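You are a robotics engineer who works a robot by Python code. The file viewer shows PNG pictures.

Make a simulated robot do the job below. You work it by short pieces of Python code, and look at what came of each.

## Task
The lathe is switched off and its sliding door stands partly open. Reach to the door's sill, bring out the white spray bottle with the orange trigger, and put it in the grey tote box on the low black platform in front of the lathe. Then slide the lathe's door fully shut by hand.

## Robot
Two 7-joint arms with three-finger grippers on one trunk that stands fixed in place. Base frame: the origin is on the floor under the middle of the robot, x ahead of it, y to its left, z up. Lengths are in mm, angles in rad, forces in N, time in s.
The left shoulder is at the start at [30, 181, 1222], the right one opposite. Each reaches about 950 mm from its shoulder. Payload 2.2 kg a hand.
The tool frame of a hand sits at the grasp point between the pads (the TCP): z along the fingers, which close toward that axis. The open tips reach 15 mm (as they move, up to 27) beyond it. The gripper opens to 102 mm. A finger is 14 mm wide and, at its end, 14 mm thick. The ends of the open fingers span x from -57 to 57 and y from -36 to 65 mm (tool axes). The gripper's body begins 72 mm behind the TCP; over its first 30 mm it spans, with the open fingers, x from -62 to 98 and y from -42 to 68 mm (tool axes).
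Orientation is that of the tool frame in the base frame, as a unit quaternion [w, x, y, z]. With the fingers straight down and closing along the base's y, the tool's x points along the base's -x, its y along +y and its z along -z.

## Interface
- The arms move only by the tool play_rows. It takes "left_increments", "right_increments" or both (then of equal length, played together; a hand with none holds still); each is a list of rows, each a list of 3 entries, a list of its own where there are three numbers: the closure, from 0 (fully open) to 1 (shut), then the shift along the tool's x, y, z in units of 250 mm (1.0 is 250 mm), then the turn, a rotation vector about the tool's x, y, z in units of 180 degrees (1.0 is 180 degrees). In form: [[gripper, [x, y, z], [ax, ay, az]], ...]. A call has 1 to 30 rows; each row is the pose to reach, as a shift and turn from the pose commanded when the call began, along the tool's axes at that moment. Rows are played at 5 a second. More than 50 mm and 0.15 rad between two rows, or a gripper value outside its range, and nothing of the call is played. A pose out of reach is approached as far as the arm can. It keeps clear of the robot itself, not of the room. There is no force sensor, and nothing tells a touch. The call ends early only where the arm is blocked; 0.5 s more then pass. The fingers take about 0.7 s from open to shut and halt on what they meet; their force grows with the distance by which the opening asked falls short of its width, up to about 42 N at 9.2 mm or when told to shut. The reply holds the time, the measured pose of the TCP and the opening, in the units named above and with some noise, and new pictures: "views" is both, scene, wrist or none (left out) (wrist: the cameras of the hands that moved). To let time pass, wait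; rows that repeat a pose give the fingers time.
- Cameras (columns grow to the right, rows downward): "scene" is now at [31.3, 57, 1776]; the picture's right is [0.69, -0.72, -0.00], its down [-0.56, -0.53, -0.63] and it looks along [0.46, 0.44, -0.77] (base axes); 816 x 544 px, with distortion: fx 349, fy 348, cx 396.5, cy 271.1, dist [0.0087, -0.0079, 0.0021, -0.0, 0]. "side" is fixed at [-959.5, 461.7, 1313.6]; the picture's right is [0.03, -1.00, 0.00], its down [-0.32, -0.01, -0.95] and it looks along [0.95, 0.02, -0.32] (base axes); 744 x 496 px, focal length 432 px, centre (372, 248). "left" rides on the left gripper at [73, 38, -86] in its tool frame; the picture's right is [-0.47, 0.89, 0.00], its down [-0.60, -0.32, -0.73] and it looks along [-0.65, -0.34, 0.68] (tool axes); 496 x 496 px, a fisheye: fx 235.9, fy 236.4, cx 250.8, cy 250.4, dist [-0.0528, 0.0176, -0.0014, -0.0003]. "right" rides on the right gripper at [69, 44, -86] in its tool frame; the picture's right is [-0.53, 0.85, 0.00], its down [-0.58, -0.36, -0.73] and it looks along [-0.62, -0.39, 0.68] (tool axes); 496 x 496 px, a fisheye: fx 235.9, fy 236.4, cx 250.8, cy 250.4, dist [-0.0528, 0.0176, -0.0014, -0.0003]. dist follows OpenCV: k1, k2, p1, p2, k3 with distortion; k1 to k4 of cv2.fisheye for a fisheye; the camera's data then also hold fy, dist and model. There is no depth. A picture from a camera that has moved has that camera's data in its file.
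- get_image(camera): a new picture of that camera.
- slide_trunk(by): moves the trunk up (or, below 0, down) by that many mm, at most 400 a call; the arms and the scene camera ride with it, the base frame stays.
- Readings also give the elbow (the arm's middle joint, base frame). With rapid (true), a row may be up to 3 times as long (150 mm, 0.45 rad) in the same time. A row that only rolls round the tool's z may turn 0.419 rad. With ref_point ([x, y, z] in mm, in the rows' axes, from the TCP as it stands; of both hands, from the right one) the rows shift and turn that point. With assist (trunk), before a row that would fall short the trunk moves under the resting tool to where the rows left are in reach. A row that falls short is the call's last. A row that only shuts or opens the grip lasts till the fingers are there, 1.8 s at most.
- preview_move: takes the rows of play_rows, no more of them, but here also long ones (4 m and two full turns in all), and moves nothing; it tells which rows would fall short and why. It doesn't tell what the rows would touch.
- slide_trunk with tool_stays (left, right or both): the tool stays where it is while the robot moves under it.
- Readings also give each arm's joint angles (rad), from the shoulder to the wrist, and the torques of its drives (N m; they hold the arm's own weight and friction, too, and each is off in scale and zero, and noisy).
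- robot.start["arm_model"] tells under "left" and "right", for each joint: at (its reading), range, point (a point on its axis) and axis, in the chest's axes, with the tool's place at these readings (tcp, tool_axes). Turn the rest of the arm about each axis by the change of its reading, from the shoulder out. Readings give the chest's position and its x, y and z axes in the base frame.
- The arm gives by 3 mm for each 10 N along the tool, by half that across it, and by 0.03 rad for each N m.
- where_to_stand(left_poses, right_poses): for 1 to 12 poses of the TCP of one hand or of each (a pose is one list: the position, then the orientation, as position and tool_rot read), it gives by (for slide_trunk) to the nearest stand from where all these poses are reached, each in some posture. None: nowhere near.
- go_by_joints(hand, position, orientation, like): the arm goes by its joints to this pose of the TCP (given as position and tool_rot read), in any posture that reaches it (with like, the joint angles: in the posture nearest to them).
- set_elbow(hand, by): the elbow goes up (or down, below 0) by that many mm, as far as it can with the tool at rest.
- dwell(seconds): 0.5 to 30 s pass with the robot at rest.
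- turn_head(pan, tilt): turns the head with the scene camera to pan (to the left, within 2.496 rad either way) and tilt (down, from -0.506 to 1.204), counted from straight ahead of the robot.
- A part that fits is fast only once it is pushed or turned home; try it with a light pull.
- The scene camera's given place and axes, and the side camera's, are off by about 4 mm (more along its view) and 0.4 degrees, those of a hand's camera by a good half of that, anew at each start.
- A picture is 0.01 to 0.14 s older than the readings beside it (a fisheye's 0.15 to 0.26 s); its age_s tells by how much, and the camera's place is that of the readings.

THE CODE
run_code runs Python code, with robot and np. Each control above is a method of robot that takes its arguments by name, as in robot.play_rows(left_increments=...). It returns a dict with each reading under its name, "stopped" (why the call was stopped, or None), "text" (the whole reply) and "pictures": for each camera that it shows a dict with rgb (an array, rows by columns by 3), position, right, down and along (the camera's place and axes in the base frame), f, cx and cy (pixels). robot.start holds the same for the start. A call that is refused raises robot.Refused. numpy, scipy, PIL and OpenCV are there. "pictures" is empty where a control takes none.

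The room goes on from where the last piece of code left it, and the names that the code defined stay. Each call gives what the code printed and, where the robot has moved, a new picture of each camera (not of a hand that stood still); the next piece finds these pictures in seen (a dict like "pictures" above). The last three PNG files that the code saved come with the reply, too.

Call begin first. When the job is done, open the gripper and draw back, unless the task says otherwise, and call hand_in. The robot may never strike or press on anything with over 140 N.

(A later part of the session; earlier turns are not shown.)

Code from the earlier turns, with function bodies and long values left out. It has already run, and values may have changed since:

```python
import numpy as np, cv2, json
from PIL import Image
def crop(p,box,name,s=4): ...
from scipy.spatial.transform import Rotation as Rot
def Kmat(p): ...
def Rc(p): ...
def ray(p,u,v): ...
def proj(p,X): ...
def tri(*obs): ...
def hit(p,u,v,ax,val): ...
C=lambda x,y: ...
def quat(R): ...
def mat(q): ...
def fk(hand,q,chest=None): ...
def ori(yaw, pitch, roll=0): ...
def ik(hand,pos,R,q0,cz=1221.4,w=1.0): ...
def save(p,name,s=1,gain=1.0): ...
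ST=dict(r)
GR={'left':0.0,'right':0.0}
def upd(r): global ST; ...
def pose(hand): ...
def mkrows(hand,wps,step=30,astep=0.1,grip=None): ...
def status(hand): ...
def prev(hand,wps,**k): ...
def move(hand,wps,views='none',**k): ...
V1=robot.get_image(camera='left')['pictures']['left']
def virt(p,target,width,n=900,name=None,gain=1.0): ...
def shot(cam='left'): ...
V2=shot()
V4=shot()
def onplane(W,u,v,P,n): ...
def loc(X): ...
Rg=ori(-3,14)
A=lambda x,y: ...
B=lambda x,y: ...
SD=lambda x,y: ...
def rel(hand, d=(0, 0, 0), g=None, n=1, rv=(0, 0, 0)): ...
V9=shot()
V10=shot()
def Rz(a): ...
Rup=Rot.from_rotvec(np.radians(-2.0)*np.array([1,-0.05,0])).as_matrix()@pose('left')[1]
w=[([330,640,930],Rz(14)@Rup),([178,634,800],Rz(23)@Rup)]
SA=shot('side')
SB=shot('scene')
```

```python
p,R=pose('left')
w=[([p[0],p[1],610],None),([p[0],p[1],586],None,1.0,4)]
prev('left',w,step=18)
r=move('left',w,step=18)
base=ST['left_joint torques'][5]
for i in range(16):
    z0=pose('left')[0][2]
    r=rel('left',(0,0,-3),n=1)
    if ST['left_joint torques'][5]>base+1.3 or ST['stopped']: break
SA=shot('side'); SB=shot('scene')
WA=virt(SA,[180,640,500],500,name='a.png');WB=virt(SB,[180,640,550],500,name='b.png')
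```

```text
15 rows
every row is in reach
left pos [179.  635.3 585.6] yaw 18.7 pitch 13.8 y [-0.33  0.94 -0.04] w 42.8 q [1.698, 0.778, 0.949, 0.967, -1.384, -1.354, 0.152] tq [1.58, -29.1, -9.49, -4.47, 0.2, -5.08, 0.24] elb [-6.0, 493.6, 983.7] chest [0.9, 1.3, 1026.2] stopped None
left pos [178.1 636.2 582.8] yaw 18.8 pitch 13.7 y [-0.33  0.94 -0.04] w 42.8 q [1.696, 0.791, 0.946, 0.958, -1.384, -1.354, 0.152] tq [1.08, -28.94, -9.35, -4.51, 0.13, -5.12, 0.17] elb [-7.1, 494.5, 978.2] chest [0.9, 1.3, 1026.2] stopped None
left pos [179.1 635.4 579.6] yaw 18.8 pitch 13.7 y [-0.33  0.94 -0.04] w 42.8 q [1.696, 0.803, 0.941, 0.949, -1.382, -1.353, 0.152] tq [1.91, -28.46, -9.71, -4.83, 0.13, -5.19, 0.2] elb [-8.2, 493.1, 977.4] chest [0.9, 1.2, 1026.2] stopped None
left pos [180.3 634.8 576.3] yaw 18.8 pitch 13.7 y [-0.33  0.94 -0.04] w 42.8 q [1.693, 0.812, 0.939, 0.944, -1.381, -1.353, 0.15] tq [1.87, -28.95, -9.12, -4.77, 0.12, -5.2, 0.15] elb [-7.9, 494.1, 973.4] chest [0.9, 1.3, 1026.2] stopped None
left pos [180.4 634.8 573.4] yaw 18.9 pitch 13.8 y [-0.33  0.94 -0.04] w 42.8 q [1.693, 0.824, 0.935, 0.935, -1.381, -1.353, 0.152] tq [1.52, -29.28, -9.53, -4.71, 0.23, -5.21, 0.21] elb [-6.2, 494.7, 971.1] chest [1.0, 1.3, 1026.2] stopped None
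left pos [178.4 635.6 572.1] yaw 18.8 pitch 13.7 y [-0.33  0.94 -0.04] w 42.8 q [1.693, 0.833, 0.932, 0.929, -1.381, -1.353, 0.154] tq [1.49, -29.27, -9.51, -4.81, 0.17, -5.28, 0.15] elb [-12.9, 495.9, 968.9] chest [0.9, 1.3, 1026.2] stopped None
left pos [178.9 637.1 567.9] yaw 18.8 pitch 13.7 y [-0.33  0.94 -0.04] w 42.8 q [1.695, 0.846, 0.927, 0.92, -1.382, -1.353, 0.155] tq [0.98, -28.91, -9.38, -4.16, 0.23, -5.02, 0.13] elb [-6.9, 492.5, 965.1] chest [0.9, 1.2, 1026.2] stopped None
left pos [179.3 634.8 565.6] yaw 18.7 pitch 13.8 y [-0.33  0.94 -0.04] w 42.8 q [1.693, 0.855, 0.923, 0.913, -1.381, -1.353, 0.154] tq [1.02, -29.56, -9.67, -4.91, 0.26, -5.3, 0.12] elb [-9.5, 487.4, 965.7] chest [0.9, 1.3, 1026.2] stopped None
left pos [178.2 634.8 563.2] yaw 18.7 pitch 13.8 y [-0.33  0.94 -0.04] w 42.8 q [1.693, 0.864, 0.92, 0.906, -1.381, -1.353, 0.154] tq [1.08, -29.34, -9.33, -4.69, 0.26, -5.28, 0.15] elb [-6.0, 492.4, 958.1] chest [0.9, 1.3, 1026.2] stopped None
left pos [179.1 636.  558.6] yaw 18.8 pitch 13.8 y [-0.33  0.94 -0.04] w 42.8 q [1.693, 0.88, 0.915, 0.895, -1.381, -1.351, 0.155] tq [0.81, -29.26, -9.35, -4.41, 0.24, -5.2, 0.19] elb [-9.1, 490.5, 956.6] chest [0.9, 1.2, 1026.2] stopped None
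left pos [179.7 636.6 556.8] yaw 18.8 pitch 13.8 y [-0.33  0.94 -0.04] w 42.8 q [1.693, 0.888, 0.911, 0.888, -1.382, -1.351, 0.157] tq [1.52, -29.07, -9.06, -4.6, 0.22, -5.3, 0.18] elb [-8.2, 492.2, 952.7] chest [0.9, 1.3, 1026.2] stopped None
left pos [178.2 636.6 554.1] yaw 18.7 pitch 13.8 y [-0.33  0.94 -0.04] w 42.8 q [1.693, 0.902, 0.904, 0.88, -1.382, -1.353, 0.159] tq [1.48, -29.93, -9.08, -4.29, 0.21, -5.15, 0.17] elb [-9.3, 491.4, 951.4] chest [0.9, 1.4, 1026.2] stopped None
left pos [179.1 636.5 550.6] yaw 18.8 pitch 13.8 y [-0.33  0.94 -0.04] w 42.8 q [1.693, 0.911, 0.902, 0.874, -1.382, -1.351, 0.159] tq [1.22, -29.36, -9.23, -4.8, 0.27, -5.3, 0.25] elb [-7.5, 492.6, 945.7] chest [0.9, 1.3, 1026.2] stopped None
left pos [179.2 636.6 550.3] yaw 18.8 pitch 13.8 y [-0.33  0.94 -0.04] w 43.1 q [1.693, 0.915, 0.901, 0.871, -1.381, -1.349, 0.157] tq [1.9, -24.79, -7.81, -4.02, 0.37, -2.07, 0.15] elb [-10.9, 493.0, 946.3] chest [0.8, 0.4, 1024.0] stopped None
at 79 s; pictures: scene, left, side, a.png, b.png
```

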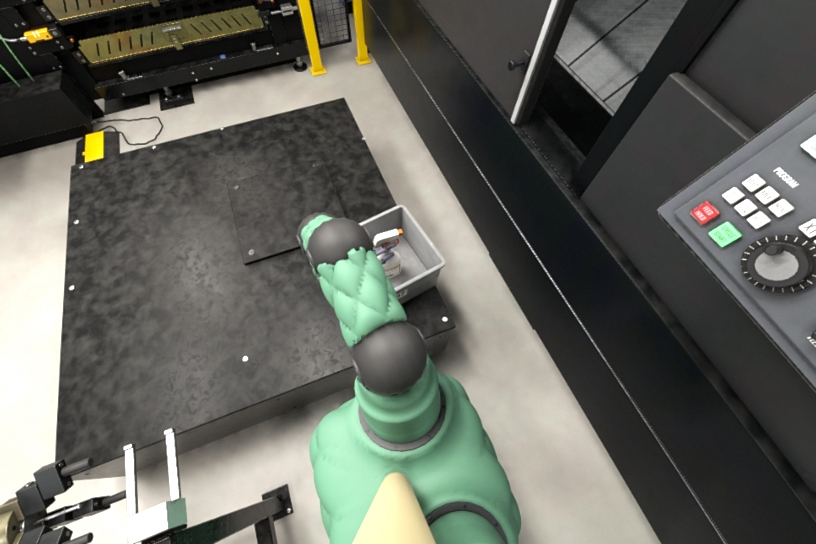

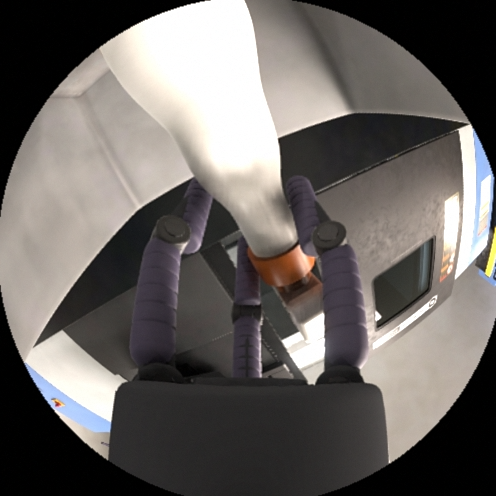

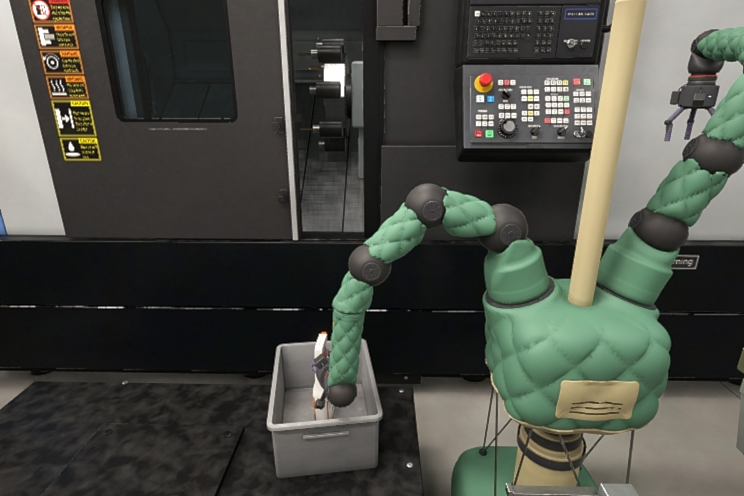

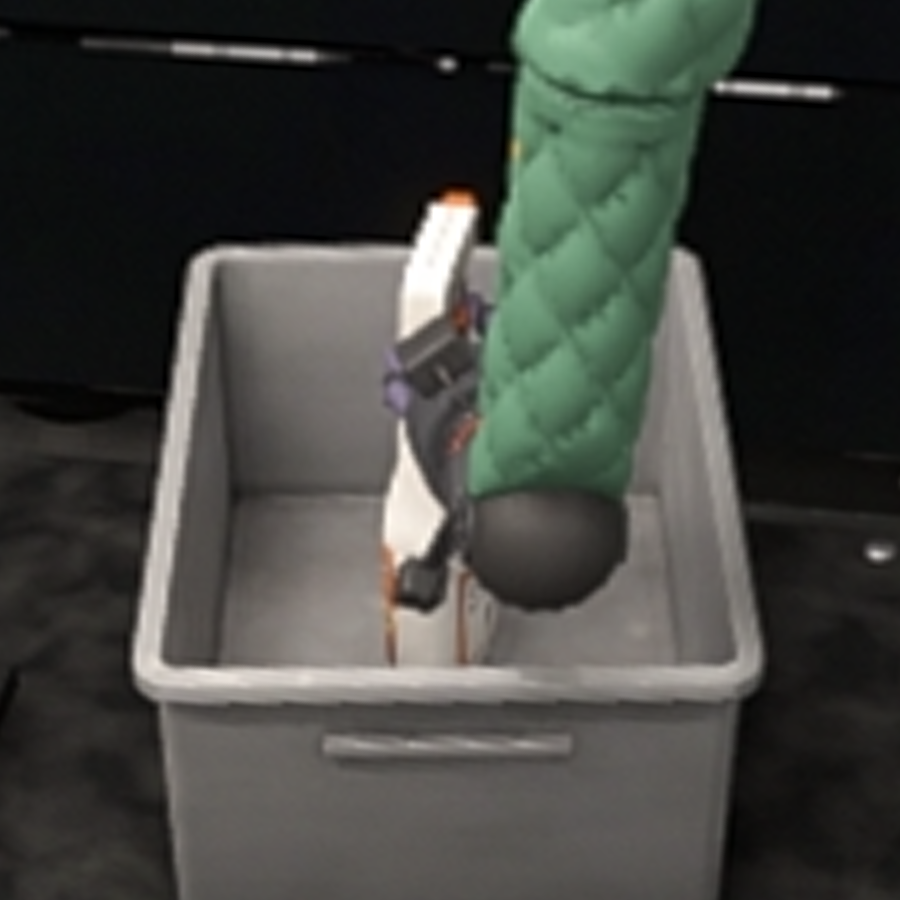

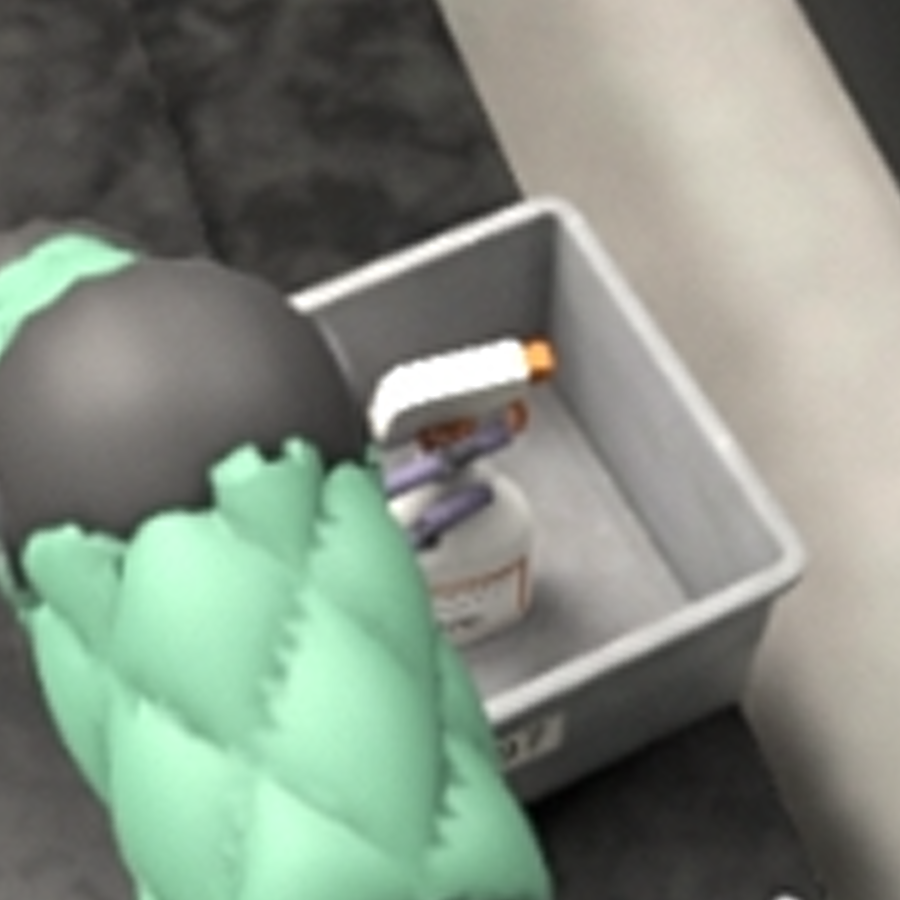

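```python
rel('left',g=0.62,n=2)
rel('left',g=0.42,n=6)
rel('left',g=0.0,n=6)
p,R=pose('left')
rel('left',-R[:,2]*50-R[:,1]*2+np.array([0,0,5]),n=6)
robot.dwell(seconds=0.5)
SA=shot('side'); SB=shot('scene')
WA=virt(SA,[180,640,500],500,name='a.png');WB=virt(SB,[180,640,550],500,name='b.png')
```

```text
left pos [179.1 636.8 550.4] yaw 18.7 pitch 13.9 y [-0.33  0.94 -0.04] w 43.1 q [1.693, 0.916, 0.899, 0.871, -1.382, -1.349, 0.161] tq [2.82, -23.7, -7.74, -3.47, 0.36, -1.0, 0.16] elb [-10.9, 493.0, 946.3] chest [0.9, 0.2, 1023.9] stopped None
left pos [177.7 635.6 548.2] yaw 19.0 pitch 13.8 y [-0.33  0.94 -0.04] w 56.2 q [1.693, 0.927, 0.897, 0.866, -1.377, -1.351, 0.161] tq [2.01, -26.53, -7.63, -3.37, 0.16, -2.34, 0.21] elb [-8.6, 489.1, 945.3] chest [0.9, 0.7, 1023.9] stopped None
left pos [178.5 635.6 549. ] yaw 19.1 pitch 13.8 y [-0.34  0.94 -0.04] w 100.1 q [1.693, 0.923, 0.899, 0.867, -1.377, -1.349, 0.157] tq [1.49, -24.64, -7.21, -3.69, 0.05, -2.53, 0.26] elb [-7.7, 491.5, 942.7] chest [0.8, 0.7, 1023.9] stopped None
left pos [133.7 617.2 564.4] yaw 19.1 pitch 13.8 y [-0.34  0.94 -0.04] w 100.1 q [1.789, 0.859, 0.932, 0.93, -1.457, -1.395, 0.131] tq [2.48, -25.06, -6.82, -2.07, -0.03, -2.66, 0.21] elb [-37.4, 486.0, 962.5] chest [0.6, 0.6, 1023.9] stopped None
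at 86 s; pictures: scene, left, side, a.png, b.png
```

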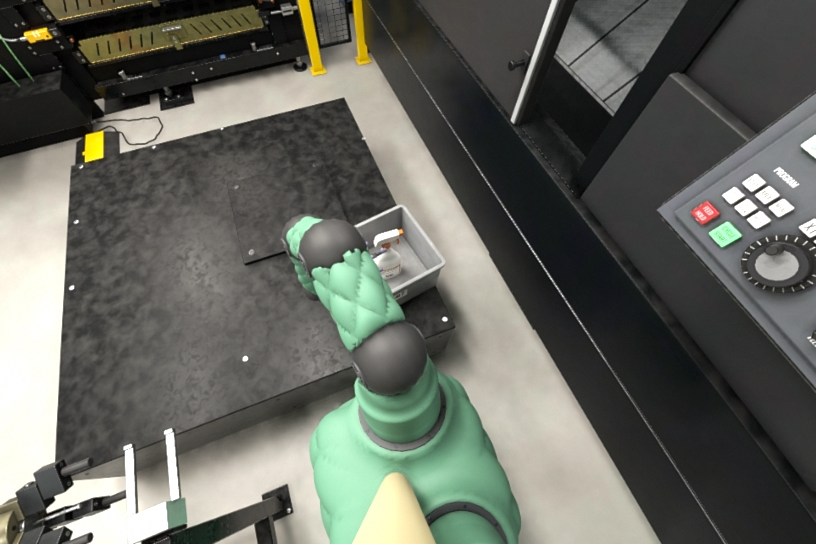

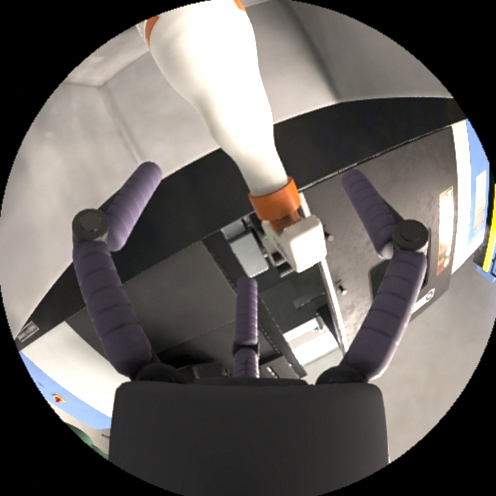

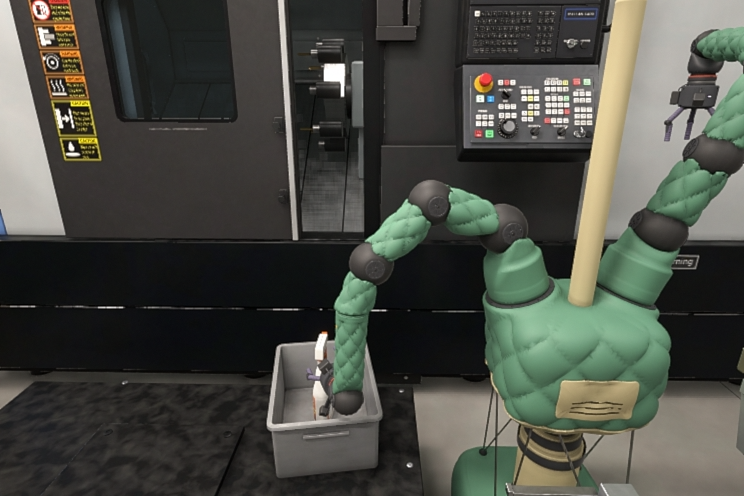

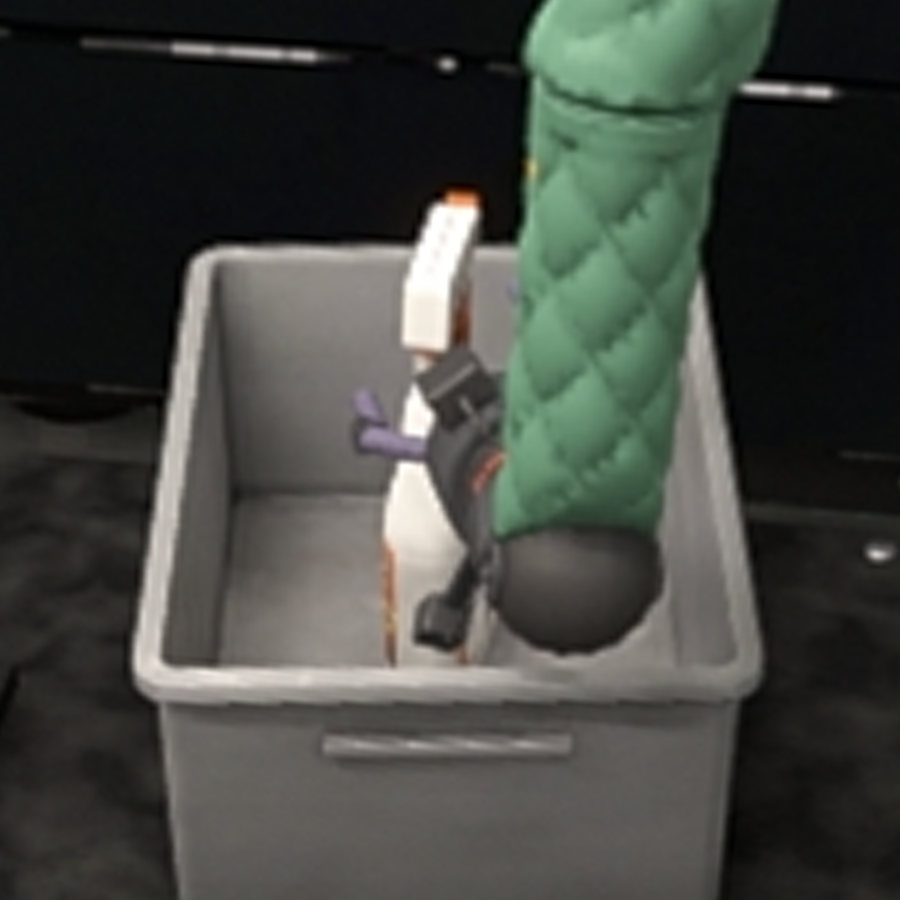

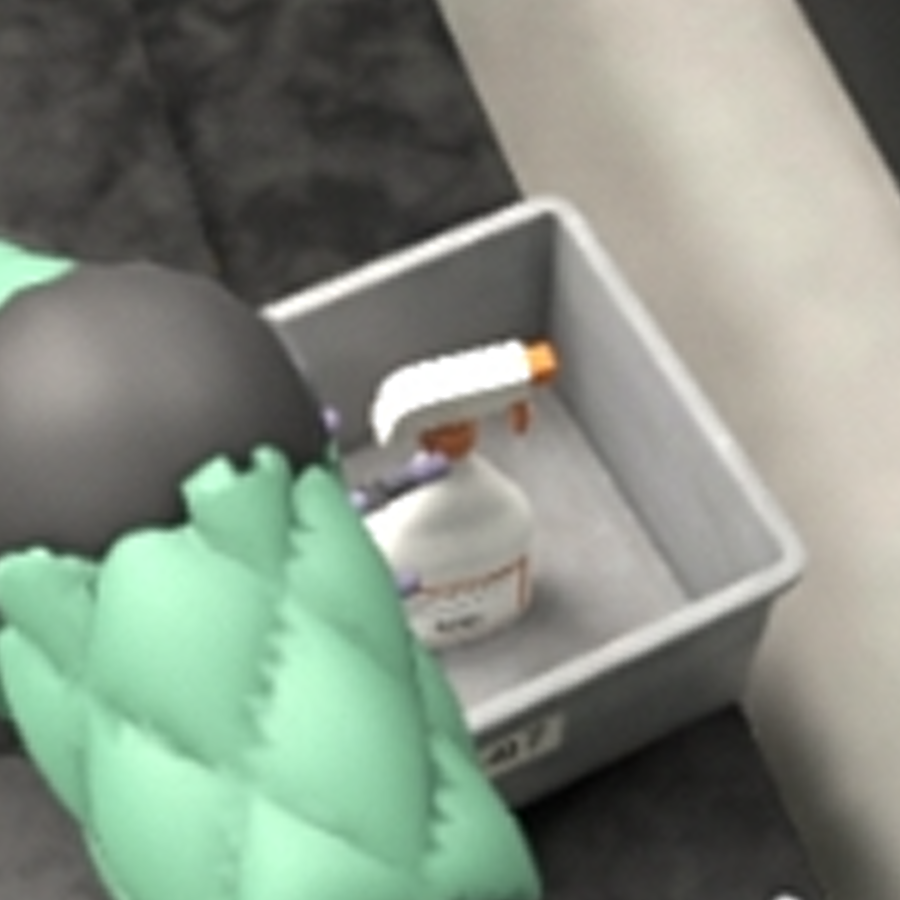

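```python
p,R=pose('left')
r=move('left',[(p+[-10,-3,50],None,0,4),(p+[-12,-4,260],None)],step=25)
w=[([330,680,930],ori(25,25)),([520,790,1000],ori(25,30))]
prev('left',w)
r=move('left',w)
r=upd(robot.turn_head(pan=0.76,tilt=0.65))
D1=shot(); WD1=virt(D1,[680,830,960],260,name='a.png',gain=1.5)
r=move('left',[([560,700,990],ori(55,40))]); robot.dwell(seconds=0.5)
D2=shot(); WD2=virt(D2,[680,830,960],260,name='b.png',gain=1.5)
```

```text
left pos [121.4 614.3 824.6] yaw 18.9 pitch 13.9 y [-0.33  0.94 -0.04] w 100.1 q [1.868, 0.007, 1.011, 1.532, -1.555, -1.421, 0.305] tq [1.85, -19.16, -10.45, -4.89, 0.15, -2.57, 0.27] elb [-23.3, 430.1, 1205.4] chest [0.7, 0.5, 1023.9] stopped None
17 rows
every row is in reach
left pos [ 520.4  788.3 1002.1] yaw 25.1 pitch 30.0 y [-0.42  0.91  0.  ] w 100.1 q [0.977, 0.41, 0.171, 1.215, -1.936, -0.398, 1.485] tq [-2.0, -31.39, -12.96, -11.58, 0.34, -0.22, 0.19] elb [147.8, 450.4, 1254.1] chest [1.9, 1.5, 1024.5] stopped None
left pos [538.5 749.5 995.7] yaw 38.1 pitch 34.2 y [-0.62  0.78 -0.01] w 100.1 q [0.827, 0.489, -0.131, 1.552, -2.278, -0.033, 1.988] tq [-2.28, -29.27, -12.22, -11.25, 0.0, 0.61, 0.17] elb [159.9, 423.4, 1285.6] chest [2.1, 1.4, 1024.5] stopped None
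at 97 s; pictures: scene, left, side, a.png, b.png
```

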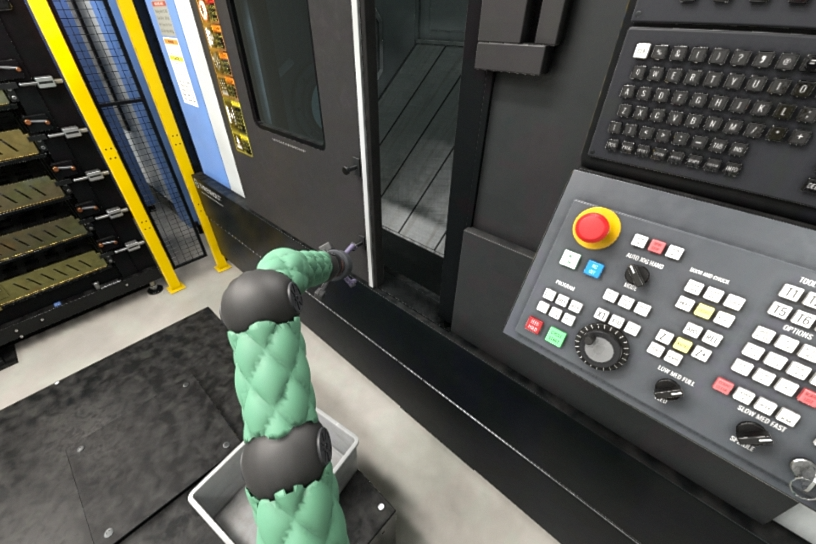

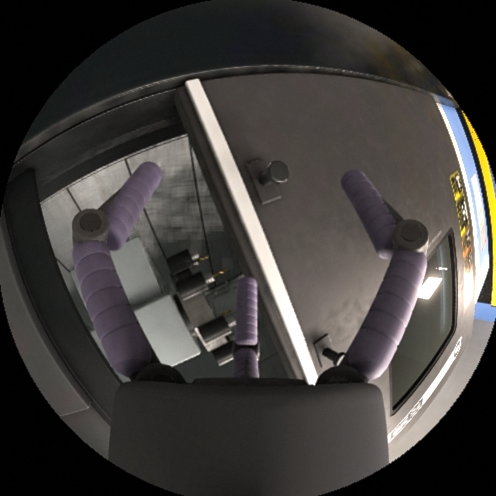

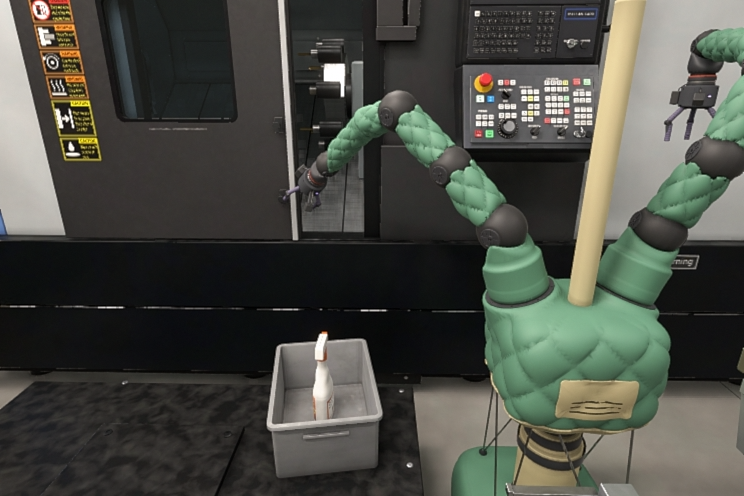

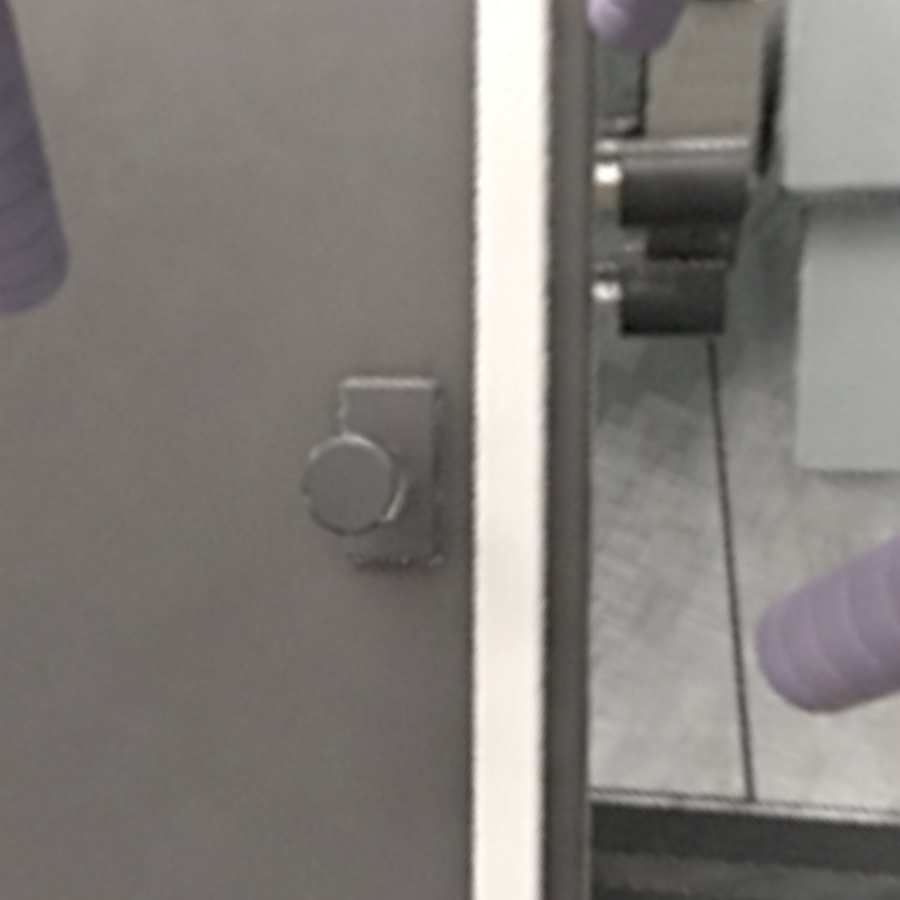

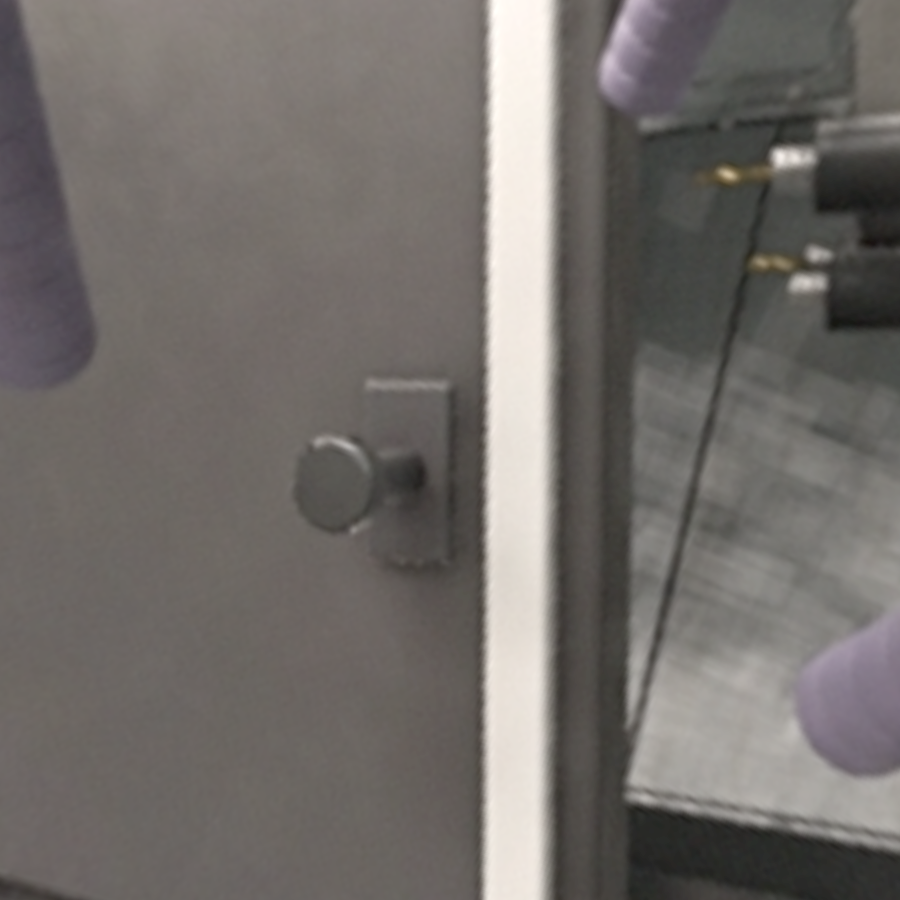

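```python
print(ST['text'][:300])
WD3=virt(V4,[680,830,960],260,name='a.png',gain=1.6)
WD4=virt(V1,[680,830,960],260,name='b.png',gain=1.6)
WD5=virt(V2,[720,500,880],400,name='c.png',gain=1.8)
print(tri((WD1,349,485),(WD2,333,485)),tri((WD1,436,381),(WD2,450,383)))
print(D1['position'],D2['position'])
```

```text
time: 96.8
left_position: [538.5, 749.5, 995.7]
left_tool_rot: [0.443, -0.293, 0.834, 0.15]
left_grip_width: 100.1
left_joint angles: [0.827, 0.489, -0.131, 1.552, -2.278, -0.033, 1.988]
left_joint torques: [-2.28, -29.27, -12.22, -11.25, 0.0, 0.61, 0.17]
left_elbow: [159.9, 423.4, 1285.6]
left hand
(array([651.6, 851.9, 952.1]), [0.4, 0.4]) (array([695.3, 837.2, 979.5]), [0.3, 0.3])
[404.  778.5 981.1] [425.3 710.4 981.9]
at 97 s; pictures: a.png, b.png, c.png
```

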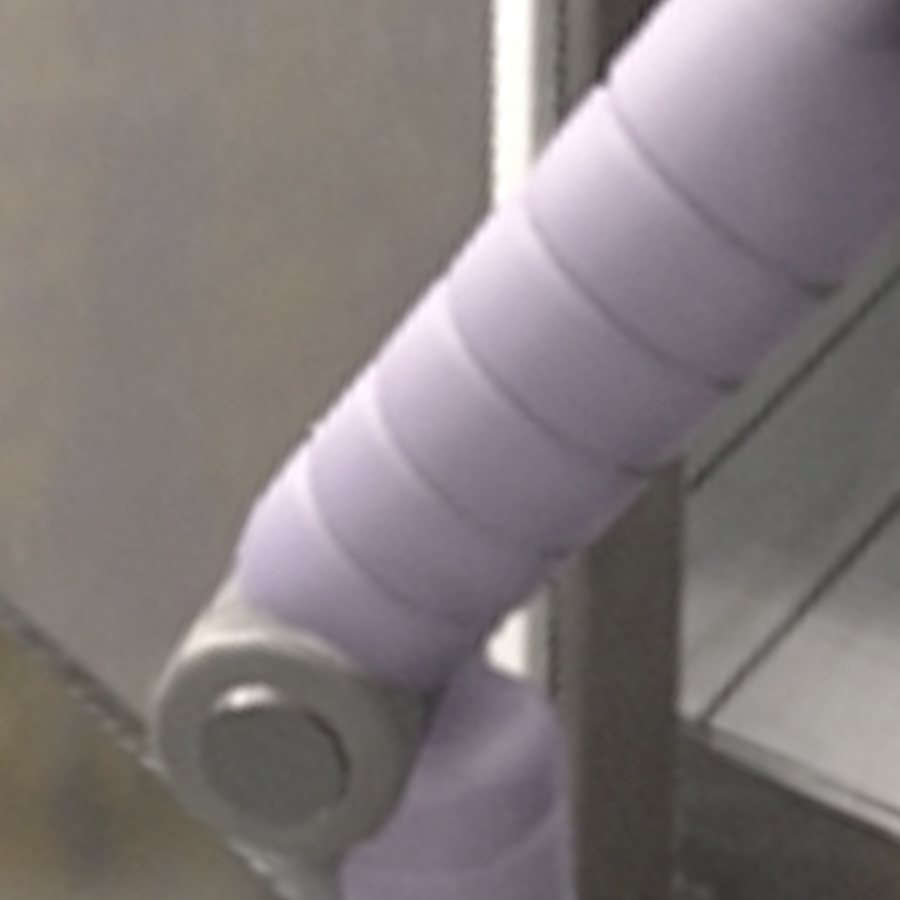

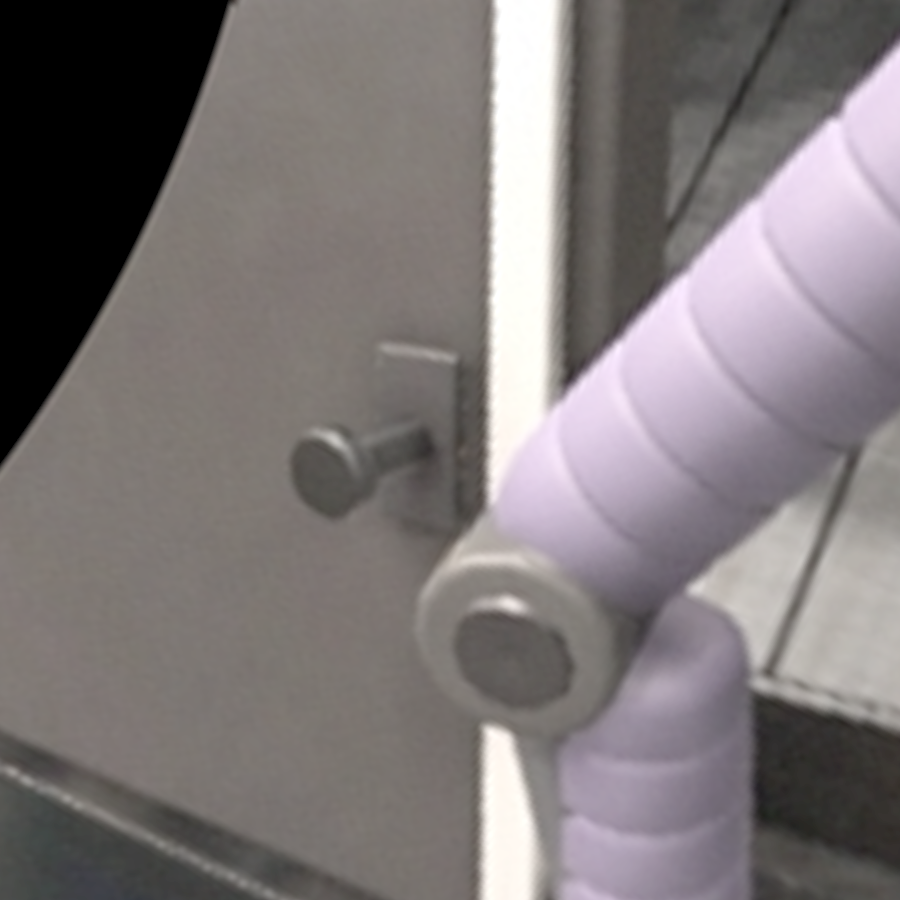

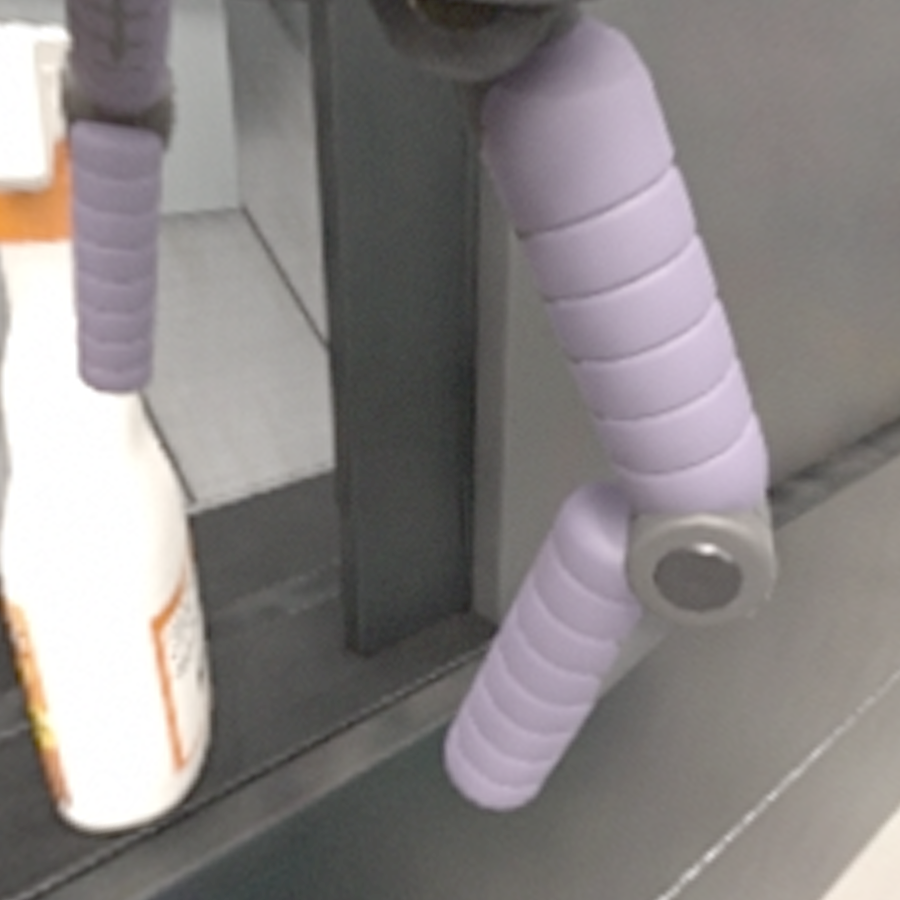

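```python
def ortho(p,z,xr,yr,s=1.0,name=None,gain=1.8):
    xs=np.arange(xr[1],xr[0],-1/s); ys=np.arange(yr[1],yr[0],-1/s)
    Y,X=np.meshgrid(ys,xs); Pt=np.stack([X.ravel(),Y.ravel(),np.full(X.size,z)],1)
    if p.get('model')=='radial':
        c=(Pt-p['position'])@Rc(p); x=c[:,0]/c[:,2]; y=c[:,1]/c[:,2]; k=p['dist']; r2=x*x+y*y; sf=1+k[0]*r2+k[1]*r2*r2
        uv=np.stack([p['cx']+p['f']*(x*sf+2*k[2]*x*y),p['cy']+p['fy']*(y*sf+k[2]*(r2+2*y*y))],1)
    else: uv=proj(p,Pt)
    uv=uv.astype(np.float32).reshape(X.shape+(2,))
    im=cv2.remap(np.asarray(p['rgb']).astype(np.uint8),uv[...,0],uv[...,1],cv2.INTER_CUBIC)
    im=(255*(im/255.)**(1/gain)).astype(np.uint8)
    return im
ims=[ortho(p,774,(620,800),(200,1300)) for p in (V1,V2,V4,D2,seen['scene'])]
for im in ims:
    for x in (700,): im[800-x,::6]=(255,0,0)
    for y in range(200,1300,100): im[::6,1300-y-1]=(0,255,0)
Image.fromarray(np.vstack(ims)).save('a.png')
print('knob',tri((WD1,349,485),(WD2,333,485),(WD4,322,474)),'plate',tri((WD1,436,381),(WD2,450,383),(WD4,456,358)))
K=np.array([654,852,952.]); cz=ST['chest position'][2]
for yaw in (20,24,28,32):
  for pit in (0,10):
    q,e=ik('left',K-ori(yaw,pit)[:,2]*3,ori(yaw,pit),np.array([0.9,0.9,0.2,0.3,-2.0,-0.4,1.5]),cz); print(yaw,pit,q,round(e,1))
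```

```text
knob (array([652.8, 853.4, 953.1]), [1.4, 1.7, 3.0]) plate (array([698.3, 838.9, 980.4]), [1.2, 1.3, 2.4])
20 0 [ 0.96  1.3   0.05  0.11 -1.53 -0.63  1.28] 0.0
20 10 [ 0.95  1.17  0.07  0.23 -1.82 -0.58  1.5 ] 0.0
24 0 [ 0.94  1.14  0.31  0.04 -1.43 -0.55  1.17] 0.0
24 10 [ 0.93  1.04  0.29  0.16 -1.77 -0.49  1.47] 0.0
28 0 [ 0.92  1.05  0.45  0.04 -1.29 -0.47  1.02] 0.0
28 10 [ 0.91  0.98  0.44  0.09 -1.76 -0.4   1.46] 0.0
32 0 [ 0.9   0.98  0.53  0.04 -1.12 -0.41  0.86] 0.0
32 10 [ 0.89  0.93  0.53  0.04 -1.73 -0.31  1.45] 0.0
at 97 s; pictures: a.png
```

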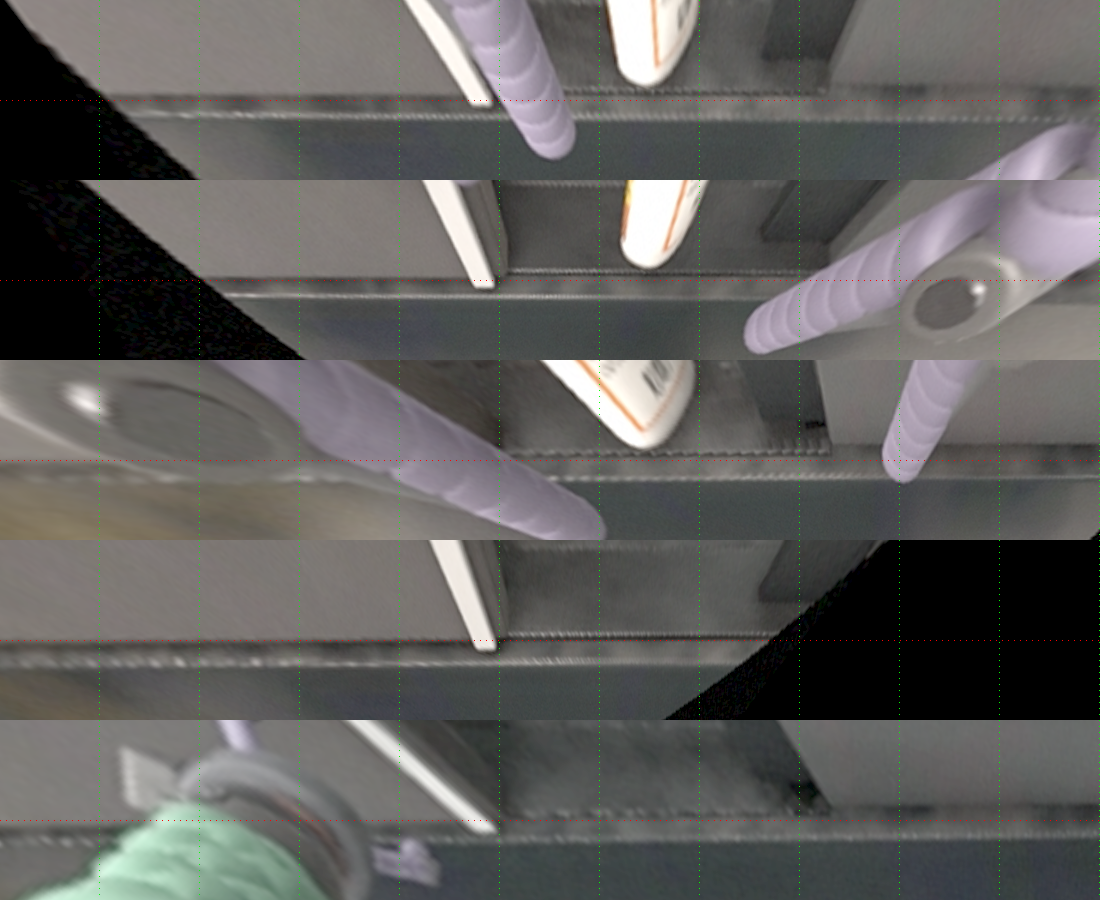

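```python
K=np.array([656,852.5,952.5]); Rk=ori(26,3); GK=K-Rk[:,2]*6
w=[([520,785,1000],ori(24,28),0.2),(GK-Rk[:,2]*70,Rk,0.42)]
prev('left',w+[(GK,Rk)],step=20,astep=0.06)
r=move('left',w,step=20,astep=0.06); robot.dwell(seconds=0.5)
D3=shot(); WD3=virt(D3,K,200,name='a.png',gain=1.5)
print(proj(WD3,[[652,852.5,952.5]]))
```

```text
17 rows
every row is in reach
left pos [584.7 818.8 957.4] yaw 26.2 pitch 3.0 y [-0.44  0.9   0.  ] w 56.8 q [0.984, 0.522, 0.78, 0.51, -1.037, -0.632, 0.679] tq [-2.67, -32.92, -14.1, -12.35, 0.44, -2.13, 0.2] elb [187.4, 465.5, 1115.0] chest [1.8, 1.6, 1027.7] stopped None
[[445.94 443.86]]
at 101 s; pictures: scene, left, side, a.png
```

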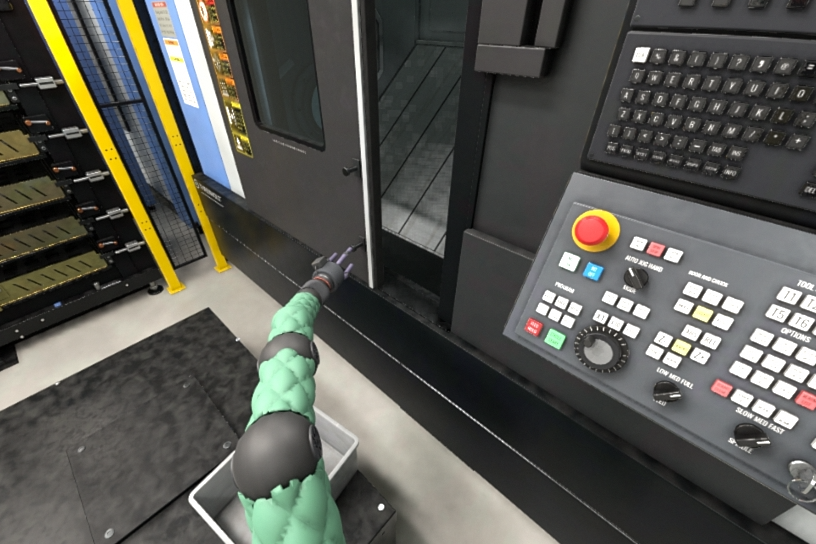

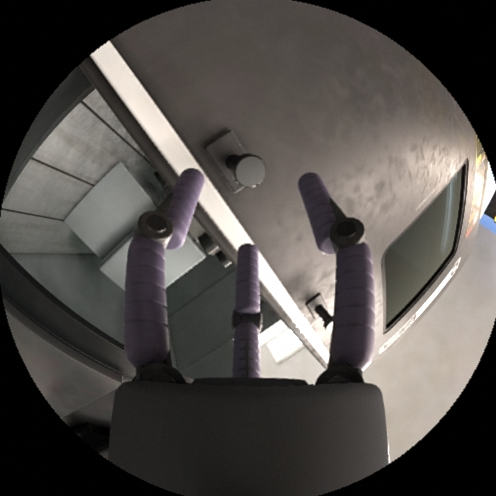

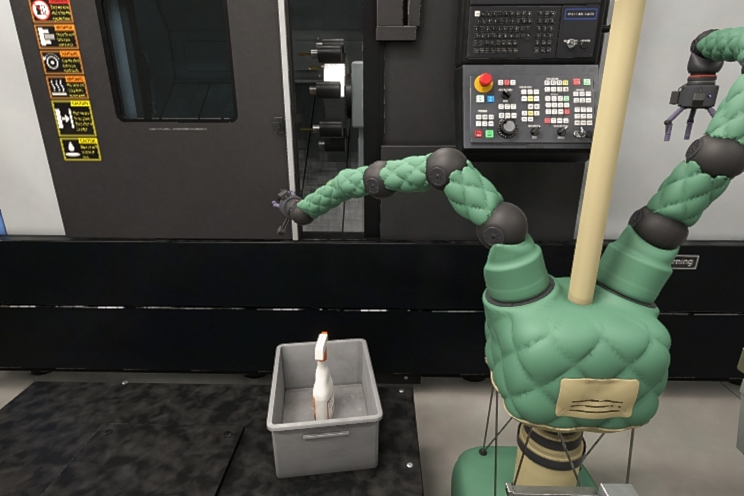

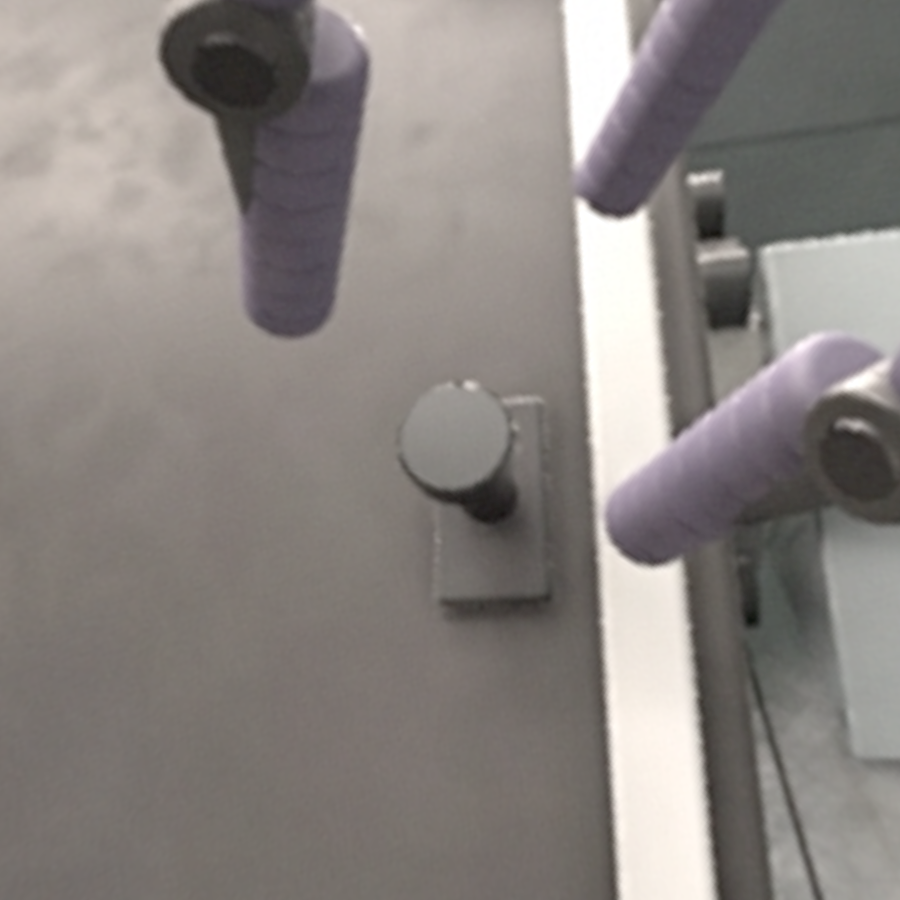

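```python
print(tri((WD1,349,485),(WD2,333,485),(WD3,455,437)),hit(WD3,455,437,0,652))
K=np.array([656,850.8,953.5]); GK=K-Rk[:,2]*6
r=move('left',[(GK,Rk)],step=10); robot.dwell(seconds=0.5)
D4=shot(); WD4=virt(D4,K,140,name='a.png',gain=1.5)
print(proj(WD4,[[652,850.8,953.5]]))
```

```text
(array([648.4, 850.2, 952.5]), [0.8, 0.5, 0.5]) [652.  850.5 953.9]
left pos [651.8 848.6 952.7] yaw 25.9 pitch 3.2 y [-0.44  0.9  -0.01] w 56.8 q [0.929, 0.967, 0.309, 0.372, -1.225, -0.513, 0.922] tq [-3.54, -37.0, -14.53, -12.61, 0.43, -1.47, 0.21] elb [238.5, 483.6, 1053.4] chest [2.1, 1.8, 1027.6] stopped None
[[448.58 434.98]]
at 104 s; pictures: scene, left, side, a.png
```

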